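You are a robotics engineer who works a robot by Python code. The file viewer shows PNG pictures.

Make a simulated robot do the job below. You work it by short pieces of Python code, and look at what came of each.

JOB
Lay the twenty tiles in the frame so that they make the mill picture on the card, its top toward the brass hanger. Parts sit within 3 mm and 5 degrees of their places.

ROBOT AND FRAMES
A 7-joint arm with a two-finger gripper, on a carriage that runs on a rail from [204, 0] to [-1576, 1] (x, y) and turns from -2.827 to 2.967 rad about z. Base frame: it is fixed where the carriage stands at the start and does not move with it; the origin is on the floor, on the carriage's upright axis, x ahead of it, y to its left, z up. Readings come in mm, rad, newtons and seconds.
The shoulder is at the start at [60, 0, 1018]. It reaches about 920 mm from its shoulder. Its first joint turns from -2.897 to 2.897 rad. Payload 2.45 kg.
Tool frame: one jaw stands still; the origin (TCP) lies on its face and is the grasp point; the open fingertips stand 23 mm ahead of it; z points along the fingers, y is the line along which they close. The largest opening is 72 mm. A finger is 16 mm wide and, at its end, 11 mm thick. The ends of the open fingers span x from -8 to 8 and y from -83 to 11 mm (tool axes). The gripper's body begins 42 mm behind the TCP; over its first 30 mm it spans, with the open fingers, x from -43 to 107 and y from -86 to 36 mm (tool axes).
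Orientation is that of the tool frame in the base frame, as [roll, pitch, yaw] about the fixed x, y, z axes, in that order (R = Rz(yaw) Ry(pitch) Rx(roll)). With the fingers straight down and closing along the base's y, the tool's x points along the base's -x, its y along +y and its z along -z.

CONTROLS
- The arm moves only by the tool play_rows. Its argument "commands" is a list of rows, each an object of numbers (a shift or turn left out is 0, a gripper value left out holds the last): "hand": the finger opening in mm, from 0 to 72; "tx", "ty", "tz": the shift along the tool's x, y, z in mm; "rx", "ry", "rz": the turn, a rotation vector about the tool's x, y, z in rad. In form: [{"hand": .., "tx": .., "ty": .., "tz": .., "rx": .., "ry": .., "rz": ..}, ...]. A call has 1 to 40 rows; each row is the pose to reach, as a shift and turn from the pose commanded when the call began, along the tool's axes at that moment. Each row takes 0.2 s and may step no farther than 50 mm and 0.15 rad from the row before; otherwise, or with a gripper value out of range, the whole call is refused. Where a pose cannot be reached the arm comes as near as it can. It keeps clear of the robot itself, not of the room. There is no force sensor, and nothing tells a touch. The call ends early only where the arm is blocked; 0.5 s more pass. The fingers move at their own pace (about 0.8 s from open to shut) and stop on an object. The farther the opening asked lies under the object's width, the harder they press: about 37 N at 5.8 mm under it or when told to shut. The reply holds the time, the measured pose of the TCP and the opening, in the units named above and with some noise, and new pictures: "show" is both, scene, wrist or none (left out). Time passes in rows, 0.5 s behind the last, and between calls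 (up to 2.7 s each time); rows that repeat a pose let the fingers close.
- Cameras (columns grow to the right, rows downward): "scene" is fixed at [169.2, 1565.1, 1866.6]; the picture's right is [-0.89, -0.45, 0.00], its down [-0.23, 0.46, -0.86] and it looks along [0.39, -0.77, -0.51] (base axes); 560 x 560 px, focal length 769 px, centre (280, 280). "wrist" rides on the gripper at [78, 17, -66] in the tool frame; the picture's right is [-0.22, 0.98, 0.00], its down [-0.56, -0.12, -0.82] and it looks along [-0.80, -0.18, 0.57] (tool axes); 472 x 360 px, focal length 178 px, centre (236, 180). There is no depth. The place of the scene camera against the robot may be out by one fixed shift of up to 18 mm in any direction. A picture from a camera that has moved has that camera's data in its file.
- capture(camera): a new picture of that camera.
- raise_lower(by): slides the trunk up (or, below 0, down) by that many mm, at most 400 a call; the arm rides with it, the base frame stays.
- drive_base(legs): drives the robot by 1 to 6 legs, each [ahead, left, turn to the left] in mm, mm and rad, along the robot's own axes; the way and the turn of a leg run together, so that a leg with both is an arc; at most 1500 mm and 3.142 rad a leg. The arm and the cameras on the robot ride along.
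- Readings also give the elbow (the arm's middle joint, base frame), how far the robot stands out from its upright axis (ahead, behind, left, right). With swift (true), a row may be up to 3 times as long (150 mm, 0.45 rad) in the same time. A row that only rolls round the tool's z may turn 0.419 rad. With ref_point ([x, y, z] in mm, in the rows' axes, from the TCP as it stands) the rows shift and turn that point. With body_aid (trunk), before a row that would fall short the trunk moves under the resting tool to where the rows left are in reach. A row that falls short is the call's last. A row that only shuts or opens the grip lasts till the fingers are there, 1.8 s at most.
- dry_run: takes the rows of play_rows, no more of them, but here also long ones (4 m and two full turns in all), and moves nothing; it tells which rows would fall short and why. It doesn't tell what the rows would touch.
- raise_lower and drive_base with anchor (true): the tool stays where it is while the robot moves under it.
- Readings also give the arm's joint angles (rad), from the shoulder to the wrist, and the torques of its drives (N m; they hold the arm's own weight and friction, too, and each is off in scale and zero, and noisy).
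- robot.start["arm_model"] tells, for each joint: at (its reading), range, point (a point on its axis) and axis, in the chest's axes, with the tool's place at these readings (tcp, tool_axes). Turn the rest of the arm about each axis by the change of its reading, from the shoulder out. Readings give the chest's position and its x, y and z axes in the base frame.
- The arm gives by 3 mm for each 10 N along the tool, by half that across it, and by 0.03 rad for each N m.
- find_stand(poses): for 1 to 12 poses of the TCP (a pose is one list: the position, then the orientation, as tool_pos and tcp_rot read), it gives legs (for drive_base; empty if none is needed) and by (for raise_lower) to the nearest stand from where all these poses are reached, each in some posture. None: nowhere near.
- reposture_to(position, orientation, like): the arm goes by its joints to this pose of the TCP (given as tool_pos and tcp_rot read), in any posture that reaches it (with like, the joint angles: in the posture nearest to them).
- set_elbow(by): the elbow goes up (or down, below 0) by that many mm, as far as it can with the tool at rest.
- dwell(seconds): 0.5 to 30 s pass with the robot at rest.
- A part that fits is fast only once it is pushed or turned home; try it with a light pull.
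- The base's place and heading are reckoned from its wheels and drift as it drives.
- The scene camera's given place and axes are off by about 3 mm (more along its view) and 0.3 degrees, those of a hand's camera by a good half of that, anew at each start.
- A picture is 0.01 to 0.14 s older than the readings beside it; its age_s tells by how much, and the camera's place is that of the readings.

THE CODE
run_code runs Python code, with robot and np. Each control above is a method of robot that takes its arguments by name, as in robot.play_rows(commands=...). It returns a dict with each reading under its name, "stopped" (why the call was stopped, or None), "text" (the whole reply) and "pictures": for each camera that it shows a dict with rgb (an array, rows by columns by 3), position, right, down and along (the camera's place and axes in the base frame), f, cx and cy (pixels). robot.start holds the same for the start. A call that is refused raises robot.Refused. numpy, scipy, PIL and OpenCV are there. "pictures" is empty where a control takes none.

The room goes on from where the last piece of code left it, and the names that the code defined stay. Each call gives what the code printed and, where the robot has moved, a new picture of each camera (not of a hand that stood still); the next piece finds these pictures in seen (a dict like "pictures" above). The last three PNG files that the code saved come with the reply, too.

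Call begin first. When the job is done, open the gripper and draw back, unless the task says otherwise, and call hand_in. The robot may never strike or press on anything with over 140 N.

Request:
begin()

```text
The code runs in /workdir/runs/start0.
clock: 0.0
tool_pos: [380.6, -256.1, 1104.8]
tcp_rot: [-3.14, 0.0, -3.141]
width: 72.3
joint angles: [0.457, 0.182, -0.251, 1.901, -0.297, 1.253, -1.075]
joint torques: [-1.29, -15.3, -1.53, -8.75, -0.05, -0.29, 0.02]
elbow: [155.0, -55.2, 1410.7]
trunk travel left (down, up): [-501.0, 89.0]
robot x, y, heading: [1.3, 1.7, 0.0]
stands out: [444.0, 1786.0, 226.0, 343.0]
chest position: [-0.2, -1.4, 1017.8]
chest axes: [[1.0, 0.0, 0.0], [0.0, 1.0, 0.0], [0.0, 0.0, 1.0]]
at 0 s; pictures: scene, wrist
```

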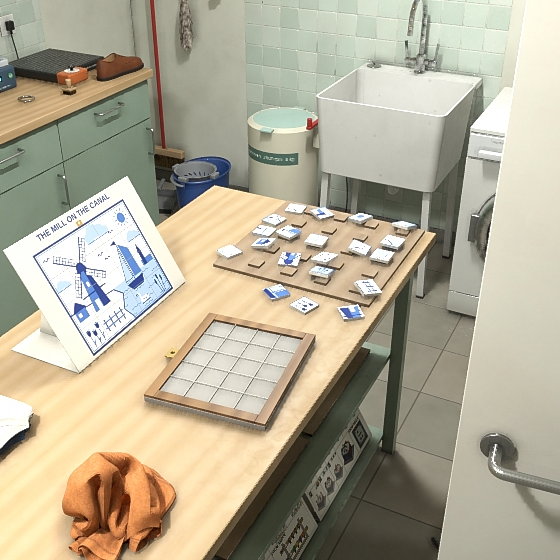

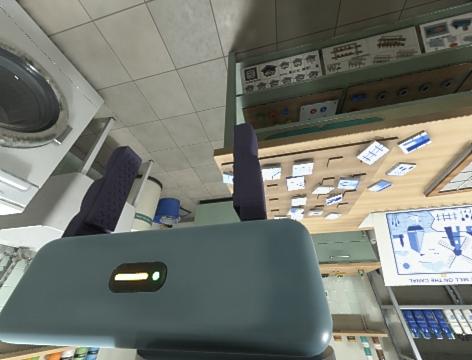

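```python
import numpy as np, cv2, os, json, time
from PIL import Image
s=robot.start
for k,v in s.items():
    if k!='pictures': print(k,':',v)
for k,p in s['pictures'].items():
    print(k,{a:b for a,b in p.items() if a!='rgb'})
print(os.getcwd(), os.listdir('.'))
im=s['pictures']['scene']['rgb']
Image.fromarray(im[160:450,0:450]).resize((1350,870),Image.LANCZOS).save('a.png')
Image.fromarray(s['pictures']['wrist']['rgb']).resize((1416,1080),Image.LANCZOS).save('b.png')
```

```text
stopped : None
text : clock: 0.0
tool_pos: [380.6, -256.1, 1104.8]
tcp_rot: [-3.14, 0.0, -3.141]
width: 72.3
joint angles: [0.457, 0.182, -0.251, 1.901, -0.297, 1.253, -1.075]
joint torques: [-1.29, -15.3, -1.53, -8.75, -0.05, -0.29, 0.02]
elbow: [155.0, -55.2, 1410.7]
trunk travel left (down, up): [-501.0, 89.0]
robot x, y, heading: [1.3, 1.7, 0.0]
stands out: [444.0, 1786.0, 226.0, 343.0]
chest position: [-0.2, -1.4, 1017.8]
chest axes: [[1.0, 0.0, 0.0], [0.0, 1.0, 0.0], [0.0, 0.0, 1.0]]
clock : 0.0
tool_pos : [380.6, -256.1, 1104.8]
tcp_rot : [-3.14, 0.0, -3.141]
width : 72.3
joint angles : [0.457, 0.182, -0.251, 1.901, -0.297, 1.253, -1.075]
joint torques : [-1.29, -15.3, -1.53, -8.75, -0.05, -0.29, 0.02]
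elbow : [155.0, -55.2, 1410.7]
trunk travel left (down, up) : [-501.0, 89.0]
robot x, y, heading : [1.3, 1.7, 0.0]
stands out : [444.0, 1786.0, 226.0, 343.0]
chest position : [-0.2, -1.4, 1017.8]
chest axes : [[1.0, 0.0, 0.0], [0.0, 1.0, 0.0], [0.0, 0.0, 1.0]]
arm_model : {'at': [0.45693, 0.18134, -0.25045, 1.90136, -0.29618, 1.25297, -1.07582], 'range': [[-2.86234, 2.86234], [-1.46608, 2.05949], [-2.56563, 2.56563], [0.03491, 2.56563], [-2.86234, 2.86234], [-2.86234, 2.86234], [-3.00197, 3.00197]], 'point': [[60.0, 0.0, -168.4], [60.0, 0.0, 0.0], [79.7, -9.7, 119.8], [154.2, -56.9, 392.5], [237.1, -128.2, 375.7], [380.9, -256.5, 269.0], [380.9, -256.5, 199.0]], 'axis': [[0.0, 0.0, -1.0], [0.4413, 0.8974, 0.0], [0.1618, -0.0795, 0.9836], [0.6463, 0.7618, -0.0447], [0.6529, -0.5823, -0.4844], [0.7619, 0.4114, -0.5002], [0.0, 0.0, -1.0]], 'slides': [False, False, False, False, False, False, False], 'tcp': [381.0, -256.5, 87.4], 'tool_axes': [[-1.0, -0.0002, 0.0], [-0.0002, 1.0, 0.0], [0.0, 0.0, -1.0]]}
scene {'position': array([ 169.2, 1565.1, 1866.6]), 'right': array([-0.8927, -0.4507,  0.    ]), 'down': array([-0.2317,  0.459 , -0.8577]), 'along': array([ 0.3865, -0.7657, -0.5142]), 'f': 769.3, 'cx': 280.0, 'cy': 280.0, 'age_s': 0.109}
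wrist {'position': array([ 303.8, -237.7, 1171.6]), 'right': array([2.187e-01, 9.758e-01, 4.000e-04]), 'down': array([ 0.5594, -0.1257,  0.8193]), 'along': array([ 0.7995, -0.1789, -0.5733]), 'f': 178.4, 'cx': 236.0, 'cy': 180.0, 'age_s': 0.104}
/workdir/runs/start0 ['now.json', '.link', '.new', '.mark', '.shown', 'printed.txt', 'pics']
at 0 s; pictures: a.png, b.png
```

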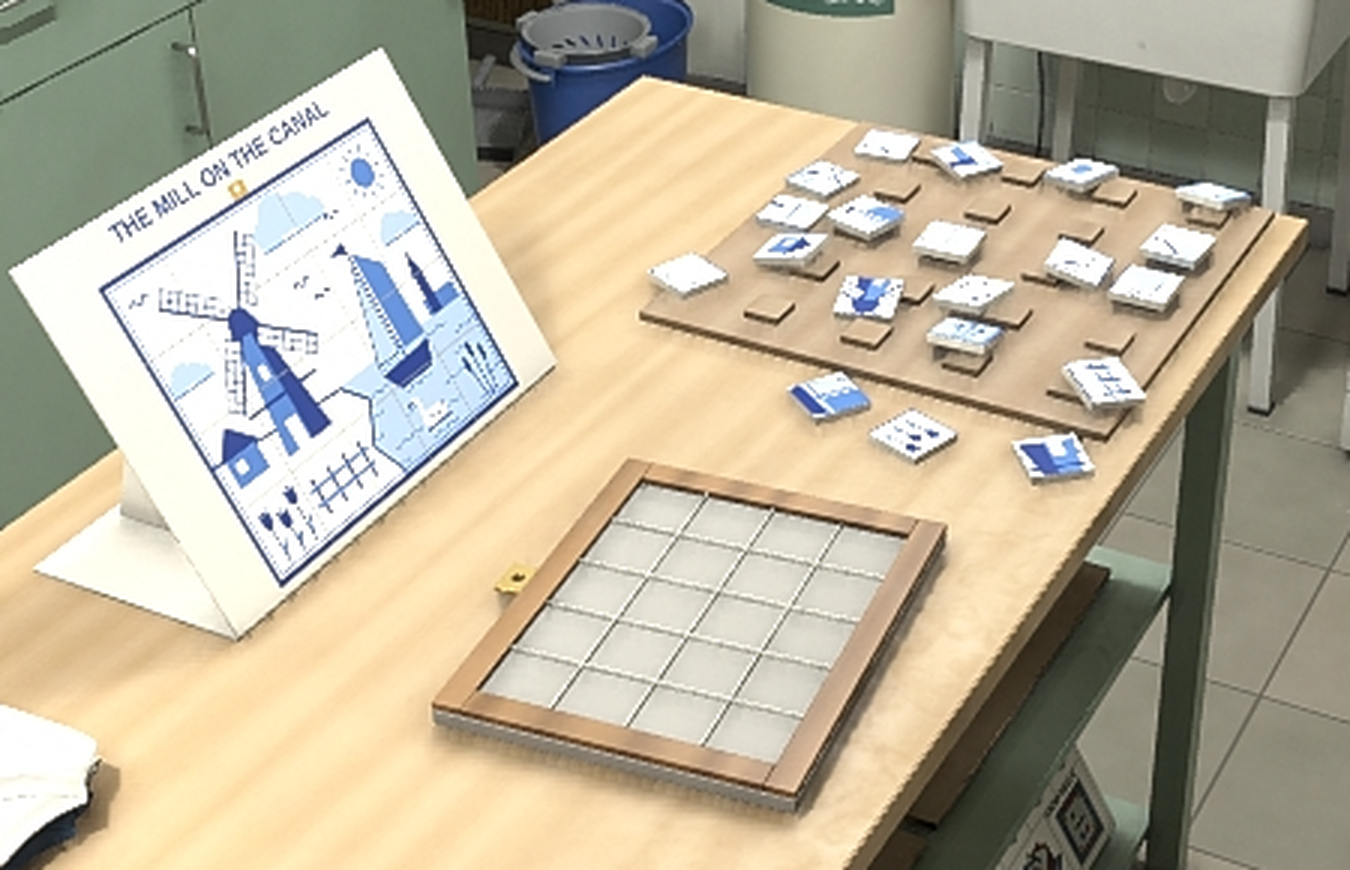

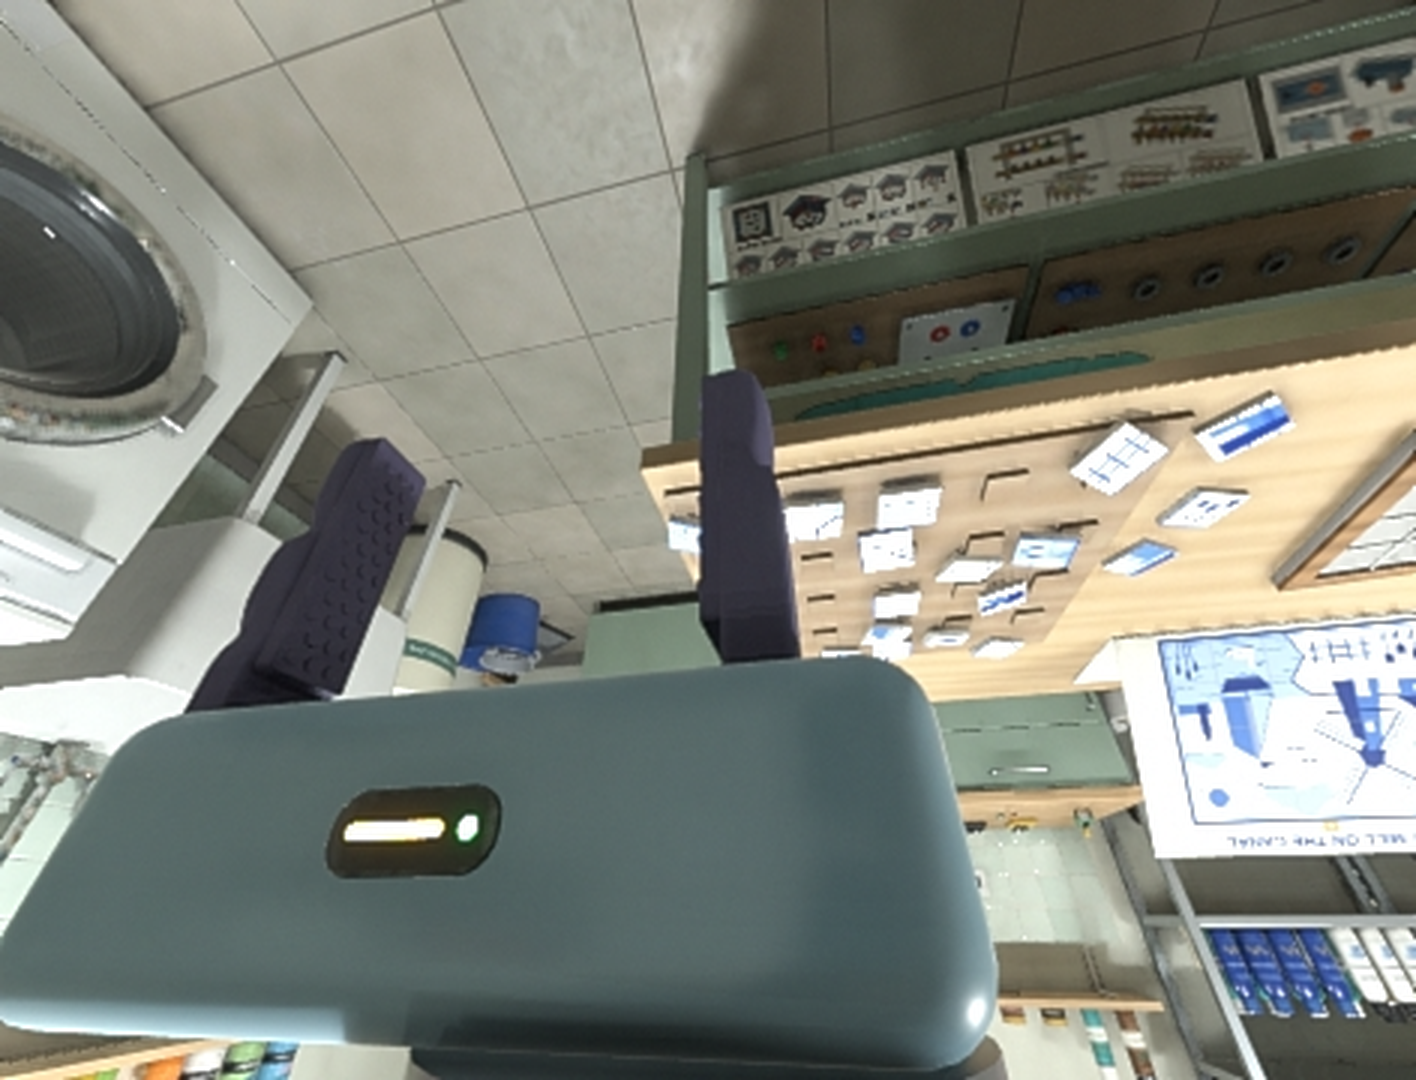

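```python
from scipy.spatial.transform import Rotation as Rot
np.set_printoptions(precision=2,suppress=True,linewidth=150)
def ray(p,u,v):
    d=np.array(p['along'])+np.array(p['right'])*(u-p['cx'])/p['f']+np.array(p['down'])*(v-p['cy'])/p['f']
    return np.array(p['position'],float),d/np.linalg.norm(d)
def onz(p,u,v,z):
    o,d=ray(p,u,v); return o+d*(z-o[2])/d[2]
def proj(p,X):
    X=np.atleast_2d(X)-np.array(p['position']); z=X@p['along']
    return np.stack([p['cx']+p['f']*(X@p['right'])/z,p['cy']+p['f']*(X@p['down'])/z],-1)
def tri(obs):
    A=np.zeros((3,3));b=np.zeros(3);rs=[]
    for p,u,v in obs:
        o,d=ray(p,u,v);M=np.eye(3)-np.outer(d,d);A+=M;b+=M@o;rs.append((o,M))
    X=np.linalg.solve(A,b)
    return X,[round(float(np.linalg.norm(M@(X-o))),1) for o,M in rs]
S0=s['pictures']['scene'];W0=s['pictures']['wrist']
print(tri([(S0,1307/3,160+220/3),(W0,642/3,467/3)]))
print(tri([(S0,1107/3,160+433/3),(W0,1192/3,415/3)]))
print(tri([(S0,1055/3,160+455/3),(W0,1245/3,428/3)]))
print(tri([(S0,913/3,160+433/3),(W0,1204/3,508/3)]))
print(tri([(S0,830/3,160+395/3),(W0,1140/3,558/3)]))
print(tri([(S0,632/3,160+462/3),(W0,1280/3,585/3)]))
print(tri([(S0,362/3,160+172/3),(W0,1219/3,797/3)]))
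print(open('now.json').read()[:600]); print(os.listdir('pics'))
```

```text
(array([ 647.02, -376.52,  845.2 ]), [8.3, 8.3])
(array([676.79,  71.06, 853.39]), [8.3, 8.3])
(array([702.01, 120.14, 853.38]), [8.3, 8.3])
(array([816.1 , 143.47, 853.1 ]), [9.1, 9.1])
(array([903.28, 121.34, 852.51]), [8.7, 8.7])
(array([987.76, 295.85, 862.74]), [9.7, 9.7])
(array([1246.36,  269.56, 1046.69]), [8.0, 8.0])
{"scene": "pics/001_scene", "wrist": "pics/001_wrist"}
['001_scene.png', '000_scene.png', '000_wrist.json', '000_scene.json', '001_wrist.json', '001_wrist.png', '000_wrist.png', '001_scene.json']
at 0 s; pictures: none, as the robot has not moved
```

```python
for nm,(u,v) in dict(f1=(632,462),f2=(945,525),f3=(798,797),f4=(435,708),b1=(642,315),b2=(1107,433),b3=(1275,213),b4=(865,125),hang=(517,578),c1=(237,638),c2=(555,370),t=(645,78)).items():
    print(nm,onz(S0,u/3,160+v/3,850))
for yaw in [np.pi,np.pi/2,0,-np.pi/2]:
    for P in [[980,560,880],[760,560,880],[1080,-300,880],[700,-300,880]]:
        try:
            r=robot.find_stand(poses=[P+[np.pi,0,yaw]])
            print(round(yaw,2),P,r['text'].replace('\n',' | ')[:200])
        except Exception as e: print(yaw,P,e)
```

```text
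f1 [1010.15  267.35  850.  ]
f2 [750.91 234.31 850.  ]
f3 [708.41 557.54 850.  ]
f4 [972.04 589.78 850.  ]
b1 [1124.76   61.11  850.  ]
b2 [687.32  56.48 850.  ]
b3 [ 684.61 -381.27  850.  ]
b4 [1122.83 -381.38  850.  ]
hang [1005.33  439.11  850.  ]
c1 [1143.52  589.43  850.  ]
c2 [1142.26  175.28  850.  ]
t [1386.54 -380.96  850.  ]
3.14 [980, 560, 880] legs: None | by: None
3.14 [760, 560, 880] legs: None | by: None
3.14 [1080, -300, 880] legs: None | by: None
3.14 [700, -300, 880] legs: [[150.0, -0.1, 0.0]] | by: 0.0
1.57 [980, 560, 880] legs: None | by: None
1.57 [760, 560, 880] legs: None | by: None
1.57 [1080, -300, 880] legs: None | by: None
1.57 [700, -300, 880] legs: [[150.0, -0.1, 0.0]] | by: 0.0
0 [980, 560, 880] legs: None | by: None
0 [760, 560, 880] legs: None | by: None
0 [1080, -300, 880] legs: None | by: None
0 [700, -300, 880] legs: [[150.0, -0.1, 0.0]] | by: 0.0
-1.57 [980, 560, 880] legs: None | by: None
-1.57 [760, 560, 880] legs: None | by: None
-1.57 [1080, -300, 880] legs: None | by: None
-1.57 [700, -300, 880] legs: [[150.0, -0.1, 0.0]] | by: 0.0
at 0 s; pictures: scene, wrist
```

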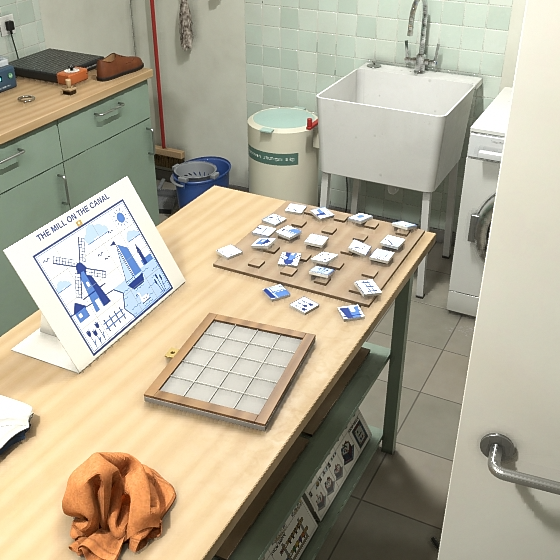

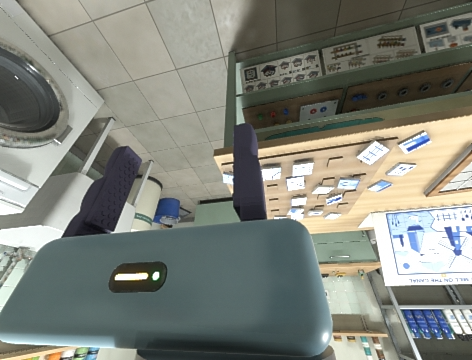

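```python
AM=s['arm_model']
q0=np.array(AM['at']);PT=np.array(AM['point']);AX=np.array(AM['axis']);AX/=np.linalg.norm(AX,axis=1)[:,None]
RNG=np.array(AM['range']);T0=np.array(AM['tcp']);R0=np.array(AM['tool_axes']).T
def rodr(a,t):
    K=np.array([[0,-a[2],a[1]],[a[2],0,-a[0]],[-a[1],a[0],0]]);return np.eye(3)+np.sin(t)*K+(1-np.cos(t))*K@K
def fk(q,full=False):
    R=np.eye(3);t=np.zeros(3);pts=[];axs=[]
    for i in range(7):
        pts.append(R@PT[i]+t);axs.append(R@AX[i])
        Ri=rodr(AX[i],q[i]-q0[i]);ti=PT[i]-Ri@PT[i]
        t=R@ti+t;R=R@Ri
    if full: return R@T0+t,R@R0,np.array(pts),np.array(axs)
    return R@T0+t,R@R0
for q in [np.zeros(7),[0,np.pi/2,0,0.035,0,0,0],[0,1.2,0,0.5,0,0.7,0]]:
    p,R,pts,axs=fk(np.array(q,float),True);print(p);print(R);print(pts);print(axs)
for q4 in [0.035,0.1,0.2,0.3,0.4,0.5,0.7]:
    p,R,pts,axs=fk(np.array([0,1.3,0,q4,0,0,0]),True);print(q4,np.linalg.norm(pts[5]-pts[1]))
```

```text
[ 59.82  -0.   911.5 ]
[[ 1.  0.  0.]
 [-0.  1.  0.]
 [-0. -0.  1.]]
[[  60.      0.   -168.4 ]
 [  60.      0.      0.  ]
 [  59.99   -0.01  121.8 ]
 [  98.25   -0.01  405.84]
 [  59.93    0.01  509.61]
 [  59.91   -0.02  729.9 ]
 [  59.91   -0.01  799.9 ]]
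[[ 0.    0.   -1.  ]
 [ 0.    1.    0.  ]
 [-0.    0.    1.  ]
 [ 0.    1.   -0.  ]
 [-0.    0.    1.  ]
 [ 0.    0.87  0.5 ]
 [ 0.    0.    1.  ]]
[972.53  -0.1  -17.53]
[[-0.04  0.    1.  ]
 [-0.    1.   -0.  ]
 [-1.   -0.   -0.04]]
[[  60.      0.   -168.4 ]
 [  60.      0.      0.  ]
 [ 181.8    -0.02    0.01]
 [ 465.84   -0.04  -38.25]
 [ 570.89   -0.04   -3.59]
 [ 791.04   -0.09  -11.27]
 [ 861.     -0.09  -13.73]]
[[ 0.    0.   -1.  ]
 [ 0.    1.    0.  ]
 [ 1.   -0.    0.  ]
 [ 0.    1.   -0.  ]
 [ 1.   -0.   -0.03]
 [ 0.5   0.87 -0.02]
 [ 1.   -0.   -0.04]]
[913.76  18.36 -11.99]
[[-0.65  0.14  0.74]
 [ 0.32  0.94  0.1 ]
 [-0.69  0.31 -0.66]]
[[  60.      0.   -168.4 ]
 [  60.      0.      0.  ]
 [ 173.52   -0.02   44.14]
 [ 452.12   -0.04  111.4 ]
 [ 559.97   -0.04  136.04]
 [ 778.42   -0.09  107.67]
 [ 830.56    7.03   61.52]]
[[ 0.    0.   -1.  ]
 [ 0.    1.    0.  ]
 [ 0.93 -0.    0.36]
 [ 0.    1.   -0.  ]
 [ 0.99 -0.   -0.13]
 [ 0.5   0.87 -0.06]
 [ 0.74  0.1  -0.66]]
0.035 731.1265086164926
0.1 732.8242427151674
0.2 733.9431032208792
0.3 733.25002164662
0.4 730.7467943979468
0.5 726.439911649893
0.7 712.4645436769734
at 0 s; pictures: none, as the robot has not moved
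```

```python
from scipy.optimize import least_squares
def Rz(a): return Rot.from_euler('z',a).as_matrix()
def Rtool(yaw,tilt,roll=0):  # degrees; camera on the far/top side, fingers lean towards heading yaw
    return Rot.from_euler('xyz',[np.pi,-np.radians(tilt),np.radians(yaw)]).as_matrix()@Rot.from_euler('x',np.radians(roll)).as_matrix()
def rpy(R): return Rot.from_matrix(R).as_euler('xyz')
def Rm(e): return Rot.from_euler('xyz',e).as_matrix()
def ik(p,R,qi,chest,Rc,w=0.0,qref=None,iters=60):
    p=Rc.T@(np.array(p)-chest);R=Rc.T@R;q=np.array(qi,float)
    for it in range(iters):
        pp,RR,pts,axs=fk(q,True)
        e=np.r_[p-pp,200*Rot.from_matrix(R@RR.T).as_rotvec()]
        if np.linalg.norm(e)<0.05:break
        J=np.vstack([np.cross(axs,pp-pts).T,200*axs.T])
        dq=J.T@np.linalg.solve(J@J.T+np.eye(6)*30,e)
        m=np.abs(dq).max()
        if m>0.3:dq*=0.3/m
        q=np.clip(q+dq,RNG[:,0]+0.02,RNG[:,1]-0.02)
    return q,np.linalg.norm(e)
ST={}
def upd(r):
    ST['r']=r
    for k in ['tool_pos','tcp_rot','width','joint angles','chest position','chest axes','clock','elbow','joint torques','robot x, y, heading','trunk travel left (down, up)']:
        if k in r: ST[k]=np.array(r[k])
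    if r.get('stopped'): print('STOPPED:',r['stopped'])
    return r
r=upd(robot.drive_base(legs=[[202,0,0]]))
print(r['text'])
```

```text
clock: 1.8
tool_pos: [581.0, -256.1, 1104.2]
tcp_rot: [-3.14, 0.0, -3.14]
width: 72.3
joint angles: [0.457, 0.182, -0.251, 1.901, -0.297, 1.253, -1.075]
joint torques: [-1.2, -14.89, -1.72, -8.68, -0.03, -0.33, -0.01]
elbow: [352.9, -58.7, 1410.2]
trunk travel left (down, up): [-501.0, 89.0]
robot x, y, heading: [195.4, -3.1, 0.0]
stands out: [444.0, 1985.0, 226.0, 343.0]
chest position: [199.7, 0.3, 1017.9]
chest axes: [[1.0, 0.0014, -0.0001], [-0.0014, 1.0, 0.0], [0.0001, 0.0, 1.0]]
at 2 s; pictures: scene, wrist
```

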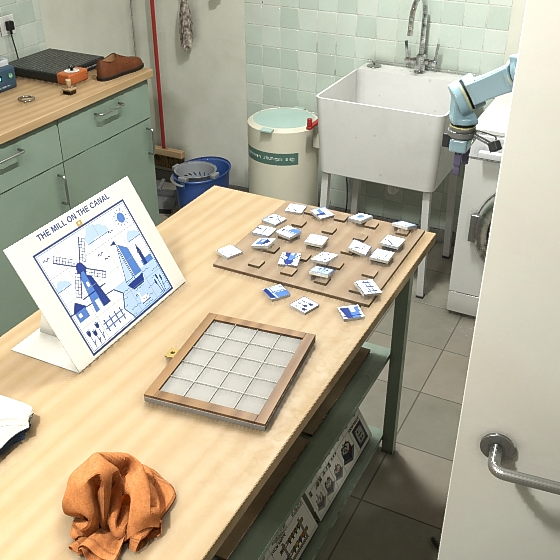

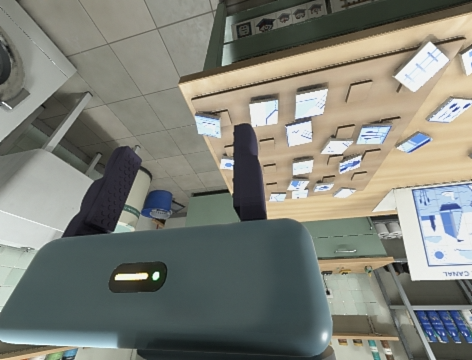

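```python
def chest(): return ST['chest position'].copy(),ST['chest axes'].T.copy()
rng=np.random.default_rng(0)
def iksols(p,R,n=60,ch=None):
    c,Rc=chest()
    if ch is not None:c=ch
    out=[]
    for i in range(n):
        qi=np.array([rng.uniform(-.8,.8),rng.uniform(.3,1.4),rng.uniform(-.3,.3),rng.uniform(.5,1.8),rng.uniform(-2.8,2.8),rng.uniform(-2,2),rng.uniform(-3,3)])
        q,e=ik(p,R,qi,c,Rc)
        if e<0.5:
            el=Rc@fk(q,True)[2][3]+c
            out.append((q,el))
    out.sort(key=lambda a:-a[1][2])
    return out
for p,R in [([800,-150,1050],Rtool(0,35)),([930,530,870],Rtool(7,45)),([1080,-300,870],Rtool(-20,50)),([750,0,870],Rtool(0,0)),([750,0,870],Rtool(90,0)),([750,0,870],Rtool(-90,0))]:
    so=iksols(p,R,40);print(p,len(so))
    for q,el in so[:6]:print('   ',q,el)
```

```text
[800, -150, 1050] 40
    [ 0.27  0.39 -0.09  1.88  0.58  0.41  2.12] [ 441.74  -52.49 1378.77]
    [0.44 0.39 0.14 1.88 0.35 0.36 2.34] [ 433.9   -75.58 1378.52]
    [ 0.18  0.39 -0.2   1.88  0.67  0.45  2.03] [ 446.07  -40.8  1378.09]
    [ 0.16  0.4  -0.22  1.88  0.69  0.45  2.01] [ 446.91  -38.6  1377.89]
    [ 0.15  0.4  -0.23  1.88 -2.22 -0.46 -0.91] [ 447.37  -37.38 1377.78]
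    [0.53 0.4  0.26 1.88 0.2  0.34 2.48] [ 429.91  -88.28 1377.52]
[930, 530, 870] 0
[1080, -300, 870] 0
[750, 0, 870] 39
    [ 0.01  0.69  0.01  1.9  -0.17  0.64  2.98] [ 547.04   -0.82 1307.04]
    [ 0.01  0.69  0.01  1.9  -0.17  0.64  2.98] [ 547.04   -0.82 1307.04]
    [-0.01  0.69 -0.01  1.9  -0.15  0.64  2.96] [ 547.04    2.72 1307.03]
    [-0.08  0.69 -0.11  1.9  -2.84 -0.65  0.05] [ 547.09   18.99 1306.38]
    [-0.08  0.69 -0.11  1.9  -2.84 -0.65  0.05] [ 547.09   19.   1306.38]
    [-0.12  0.69 -0.17  1.9   0.04  0.65  2.79] [ 547.17   29.41 1305.45]
[750, 0, 870] 31
    [ 0.01  0.69  0.01  1.9  -0.17  0.64  1.41] [ 546.99   -0.98 1307.08]
    [ 0.05  0.69  0.06  1.9  -0.24  0.64  1.47] [ 547.    -10.47 1306.87]
    [-0.04  0.69 -0.06  1.9  -0.09  0.64  1.34] [ 547.01   10.94 1306.87]
    [-0.08  0.69 -0.11  1.9  -2.84 -0.65 -1.52] [ 547.05   19.06 1306.43]
    [-0.08  0.69 -0.11  1.9  -2.84 -0.65 -1.52] [ 547.05   19.06 1306.43]
    [-0.12  0.69 -0.17  1.9   0.04  0.65  1.22] [ 547.11   29.56 1305.49]
[750, 0, 870] 37
    [ 0.05  0.69  0.07  1.9  -0.24  0.64 -1.67] [ 547.    -11.08 1306.85]
    [-0.08  0.69 -0.11  1.9  -2.84 -0.65  1.62] [ 547.05   18.95 1306.43]
    [-0.08  0.69 -0.11  1.9  -2.84 -0.65  1.62] [ 547.05   18.95 1306.43]
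    [ 0.19  0.7   0.26  1.9  -0.48  0.67 -1.47] [ 547.19  -44.65 1303.35]
    [ 0.19  0.7   0.26  1.9  -0.48  0.67 -1.47] [ 547.21  -45.05 1303.27]
    [ 0.2   0.71  0.28  1.9  -0.5   0.67 -1.45] [ 547.23  -47.5  1302.85]
at 2 s; pictures: none, as the robot has not moved
```

```python
R=Rtool(0,35);p=[800,-150,1090]
c,Rc=chest();q,e=ik(p,R,[0.27,0.39,-0.09,1.88,0.58,0.41,2.12],c,Rc);print(q,e)
r=upd(robot.reposture_to(position=p,orientation=list(rpy(R)),like=list(q)))
print(r['text'])
CMD={'p':np.array(p,float),'R':R}
```

```text
[ 0.2   0.34 -0.18  1.82  0.46  0.54  2.19] 0.014353746504275379
clock: 7.4
tool_pos: [800.0, -150.7, 1089.9]
tcp_rot: [3.141, -0.615, 0.0]
width: 72.3
joint angles: [0.175, 0.342, -0.202, 1.831, 0.487, 0.532, 2.171]
joint torques: [-0.61, -19.9, -1.44, -9.27, 0.39, -0.34, 0.04]
elbow: [428.2, -35.8, 1388.1]
trunk travel left (down, up): [-501.0, 89.0]
robot x, y, heading: [200.2, 1.4, 0.001]
stands out: [648.0, 1986.0, 226.0, 219.0]
chest position: [200.4, -1.4, 1017.9]
chest axes: [[1.0, 0.0014, 0.0], [-0.0014, 1.0, 0.0001], [0.0, -0.0001, 1.0]]
at 7 s; pictures: scene, wrist
```

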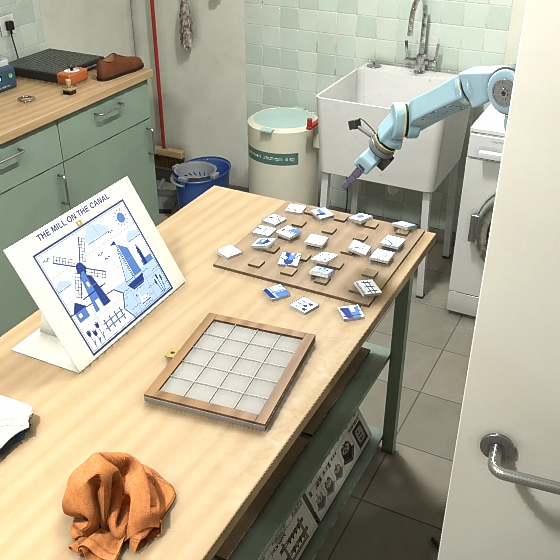

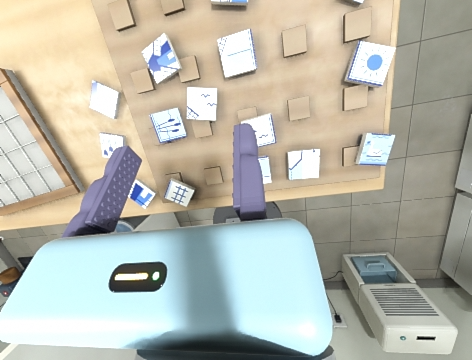

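```python
import pickle
PICS=[]
def mkrows(wps,step=40,rstep=0.12):
    # wps: list of (p,R,hand[,step]) absolute
    out=[];p0,R0_=CMD['p'],CMD['R']
    for w in wps:
        p1=np.array(w[0],float) if w[0] is not None else p0;R1=w[1] if w[1] is not None else R0_;h=w[2]
        st=w[3] if len(w)>3 else step
        rv=Rot.from_matrix(R0_.T@R1).as_rotvec()
        n=int(max(1,np.ceil(np.linalg.norm(p1-p0)/st),np.ceil(np.linalg.norm(rv)/rstep)))
        for i in range(1,n+1):
            out.append((p0+(p1-p0)*i/n,R0_@Rot.from_rotvec(rv*i/n).as_matrix(),h))
        p0,R0_=p1,R1
    return out
def torows(seq):
    rows=[]
    for p,R,h in seq:
        t=CMD['R'].T@(p-CMD['p']);rv=Rot.from_matrix(CMD['R'].T@R).as_rotvec()
        d=dict(tx=t[0],ty=t[1],tz=t[2],rx=rv[0],ry=rv[1],rz=rv[2])
        if h is not None:d['hand']=h
        rows.append({k:float(v) for k,v in d.items()})
    return rows
def err():
    return ST['tool_pos']-CMD['p'],np.degrees(Rot.from_matrix(Rm(ST['tcp_rot'])@CMD['R'].T).as_rotvec())
class MoveErr(Exception):pass
def dry(wps,**k):
    seq=mkrows(wps,**k)
    return robot.dry_run(commands=torows(seq[:40]))
def go(wps,step=40,rstep=0.12,quiet=True,show=None):
    seq=mkrows(wps,step,rstep)
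    while seq:
        part,seq=seq[:40],seq[40:]
        kw={}
        if show and not seq:kw['show']=show
        r=upd(robot.play_rows(commands=torows(part),**kw))
        CMD['p'],CMD['R']=part[-1][0].copy(),part[-1][1].copy()
        ep,er=err()
        if r.get('stopped') or np.linalg.norm(ep)>6 or np.linalg.norm(er)>3:
            print(r['text']);print('err',ep,er)
            raise MoveErr('move off')
    if not quiet:print('at',ST['tool_pos'],'err',ep,er,'w',ST['width'],'q',ST['joint angles'],'ch',ST['chest position'][2])
    return r
def snap(tag=''):
    r=upd(robot.capture(camera='wrist'));p=dict(r['pictures']['wrist']);p['tag']=tag
    p['tp']=ST['tool_pos'].copy();p['tR']=Rm(ST['tcp_rot']);p['cp']=CMD['p'].copy();p['cR']=CMD['R'].copy();p['w']=float(ST['width']);p['q']=ST['joint angles'].copy()
    PICS.append(p);return p
def save(im,name,k=1):
    if k!=1: im=cv2.resize(im,None,fx=k,fy=k,interpolation=cv2.INTER_CUBIC)
    Image.fromarray(np.clip(im,0,255).astype(np.uint8)).save(name)
r=robot.capture(camera='wrist');print(r['text']);print(r.keys())
print(dry([([950,-150,1000],Rtool(0,40),None)])['text'])
```

```text
taken
dict_keys(['stopped', 'text', 'taken', 'pictures'])
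every row is in reach
at 7 s; pictures: scene, wrist
```

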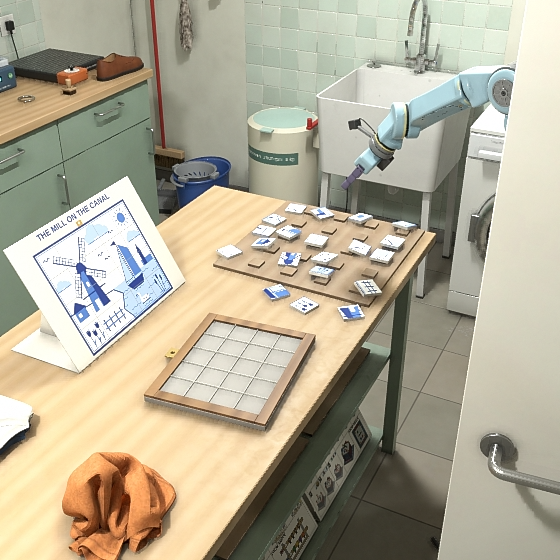

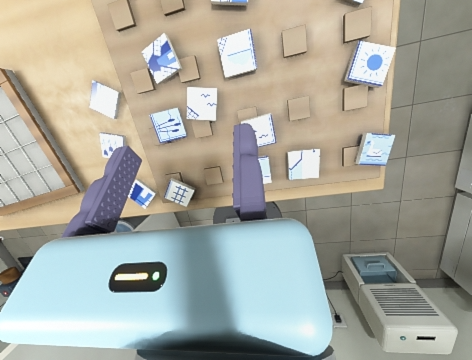

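```python
snap('b0')
go([([950,-150,1020],Rtool(0,50),None)],quiet=False);a=snap('b1')
go([([940,-290,980],Rtool(-10,50),None)],quiet=False);b=snap('b2')
go([([960,0,980],Rtool(0,50),None)],quiet=False);c_=snap('b3')
for n,p in zip('abc',[a,b,c_]): save(p['rgb'][:260],n+'.png',3)
```

```text
at [ 950.3 -150.7 1021.6] err [ 0.3 -0.7  1.6] [ 0.13  0.38 -0.07] w 72.3 q [0.37 0.7  0.17 1.52 0.9  0.16 1.93] ch 1017.9
at [ 941.8 -291.4  980.2] err [ 1.8 -1.4  0.2] [0.07 0.26 0.17] w 72.3 q [0.56 0.84 0.17 1.39 0.93 0.17 1.85] ch 1017.9
at [961.5   1.1 979.7] err [ 1.5  1.1 -0.3] [-0.06  0.04  0.04] w 72.3 q [ 0.17  0.75  0.27  1.6   1.13 -0.18  1.98] ch 1016.0
at 12 s; pictures: scene, wrist, a.png, b.png, c.png
```

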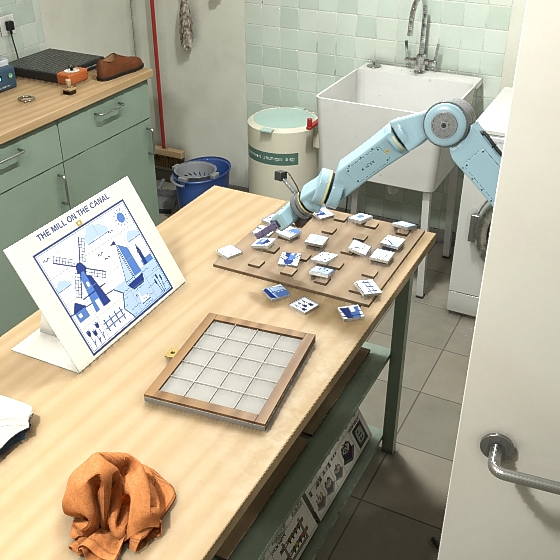

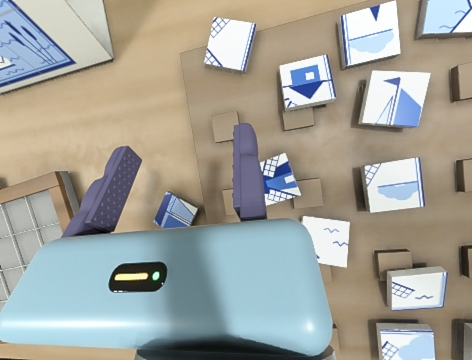

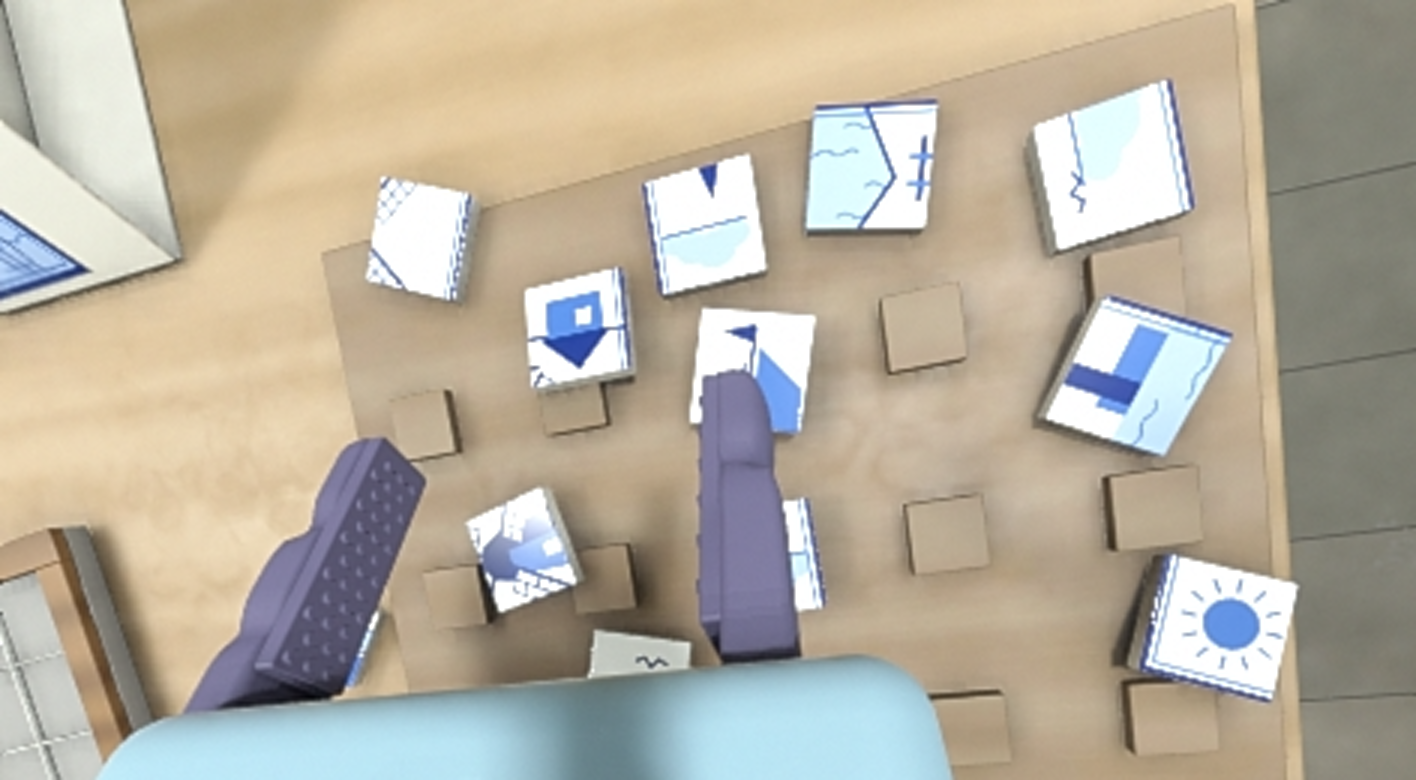

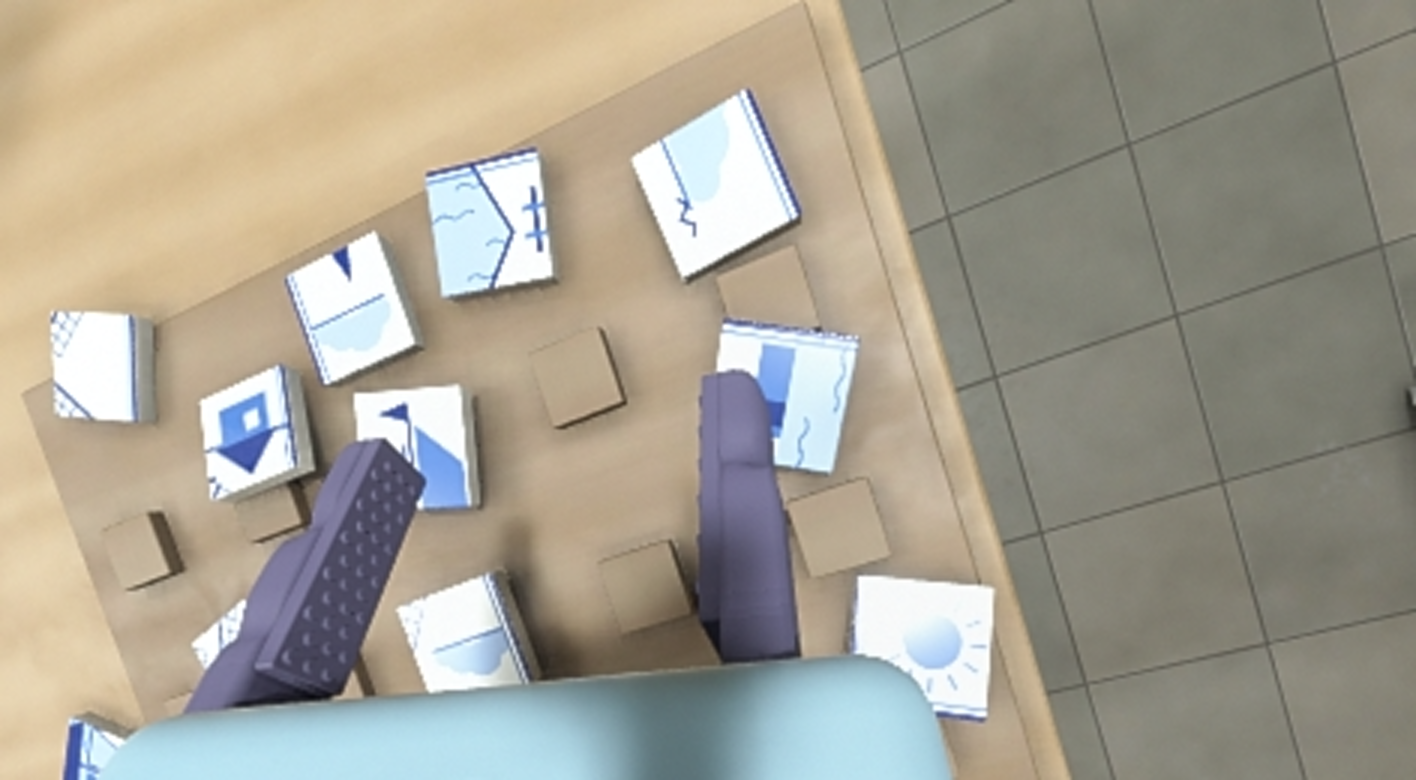

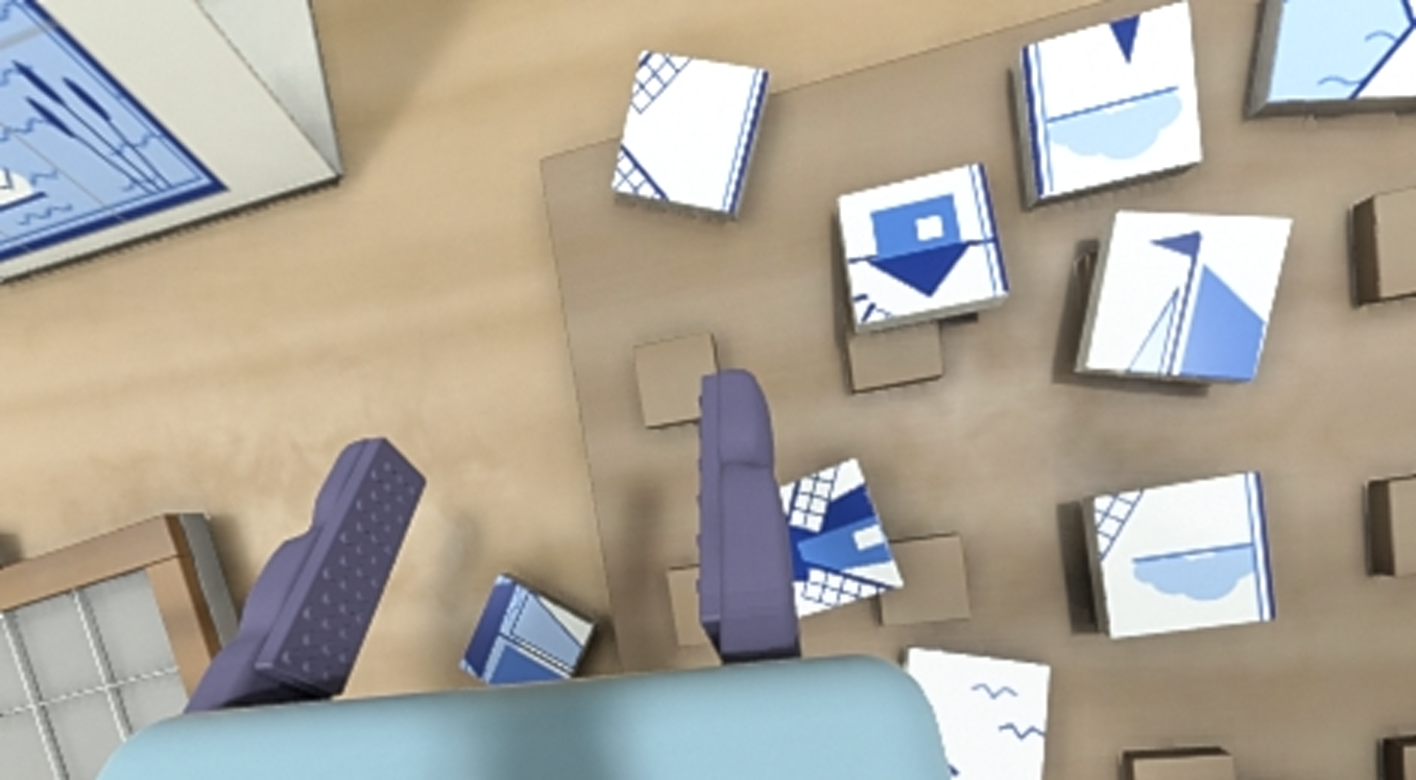

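```python
out=[]
for i,(p,y,t) in enumerate([([850,-30,970],0,35),([800,-170,970],-5,30),([760,-290,970],-15,25),([710,-160,970],-5,20),([700,0,970],0,20),([740,130,970],10,20),([860,130,970],10,35)]):
    go([(p,Rtool(y,t),None)],quiet=False);out.append(snap('n%d'%i))
save(np.vstack([o['rgb'][:250] for o in out[:3]]),'a.png',2.4)
save(np.vstack([o['rgb'][:250] for o in out[3:5]]),'b.png',2.4)
save(np.vstack([o['rgb'][:250] for o in out[5:]]),'c.png',2.4)
```

```text
at [850.2 -31.1 970. ] err [ 0.2 -1.1  0. ] [ 0.03 -0.01 -0.1 ] w 72.3 q [-0.14  0.58 -0.28  1.88  1.06  0.23  1.99] ch 1016.1
at [ 800.6 -169.6  971.6] err [0.6 0.4 1.6] [-0.06 -0.36 -0.06] w 72.3 q [ 0.11  0.55 -0.32  1.91  0.93  0.39  1.86] ch 1018.4
at [ 760.3 -290.5  970.4] err [ 0.3 -0.5  0.4] [ 0.15  0.04 -0.18] w 72.3 q [ 0.22  0.62 -0.5   1.8   0.76  0.61  1.93] ch 1018.4
at [ 709.4 -160.8  969.7] err [-0.6 -0.8 -0.3] [-0.09 -0.05 -0.13] w 72.3 q [-0.03  0.45 -0.51  2.1   0.71  0.5   1.97] ch 1018.4
at [699.2  -0.1 970.5] err [-0.8 -0.1  0.5] [-0.14 -0.05 -0.17] w 72.3 q [-0.5   0.38 -0.61  2.23  0.68  0.37  2.32] ch 1018.4
at [741.4 129.3 969.3] err [ 1.4 -0.7 -0.7] [-0.31  0.01 -0.43] w 72.3 q [-0.75  0.5  -0.61  2.04  0.55  0.47  2.52] ch 1018.4
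at [860.5 129.6 968.7] err [ 0.5 -0.4 -1.3] [-0.14  0.08  0.11] w 72.3 q [-0.46  0.63 -0.35  1.79  0.82  0.24  2.33] ch 1018.4
at 21 s; pictures: scene, wrist, a.png, b.png, c.png
```

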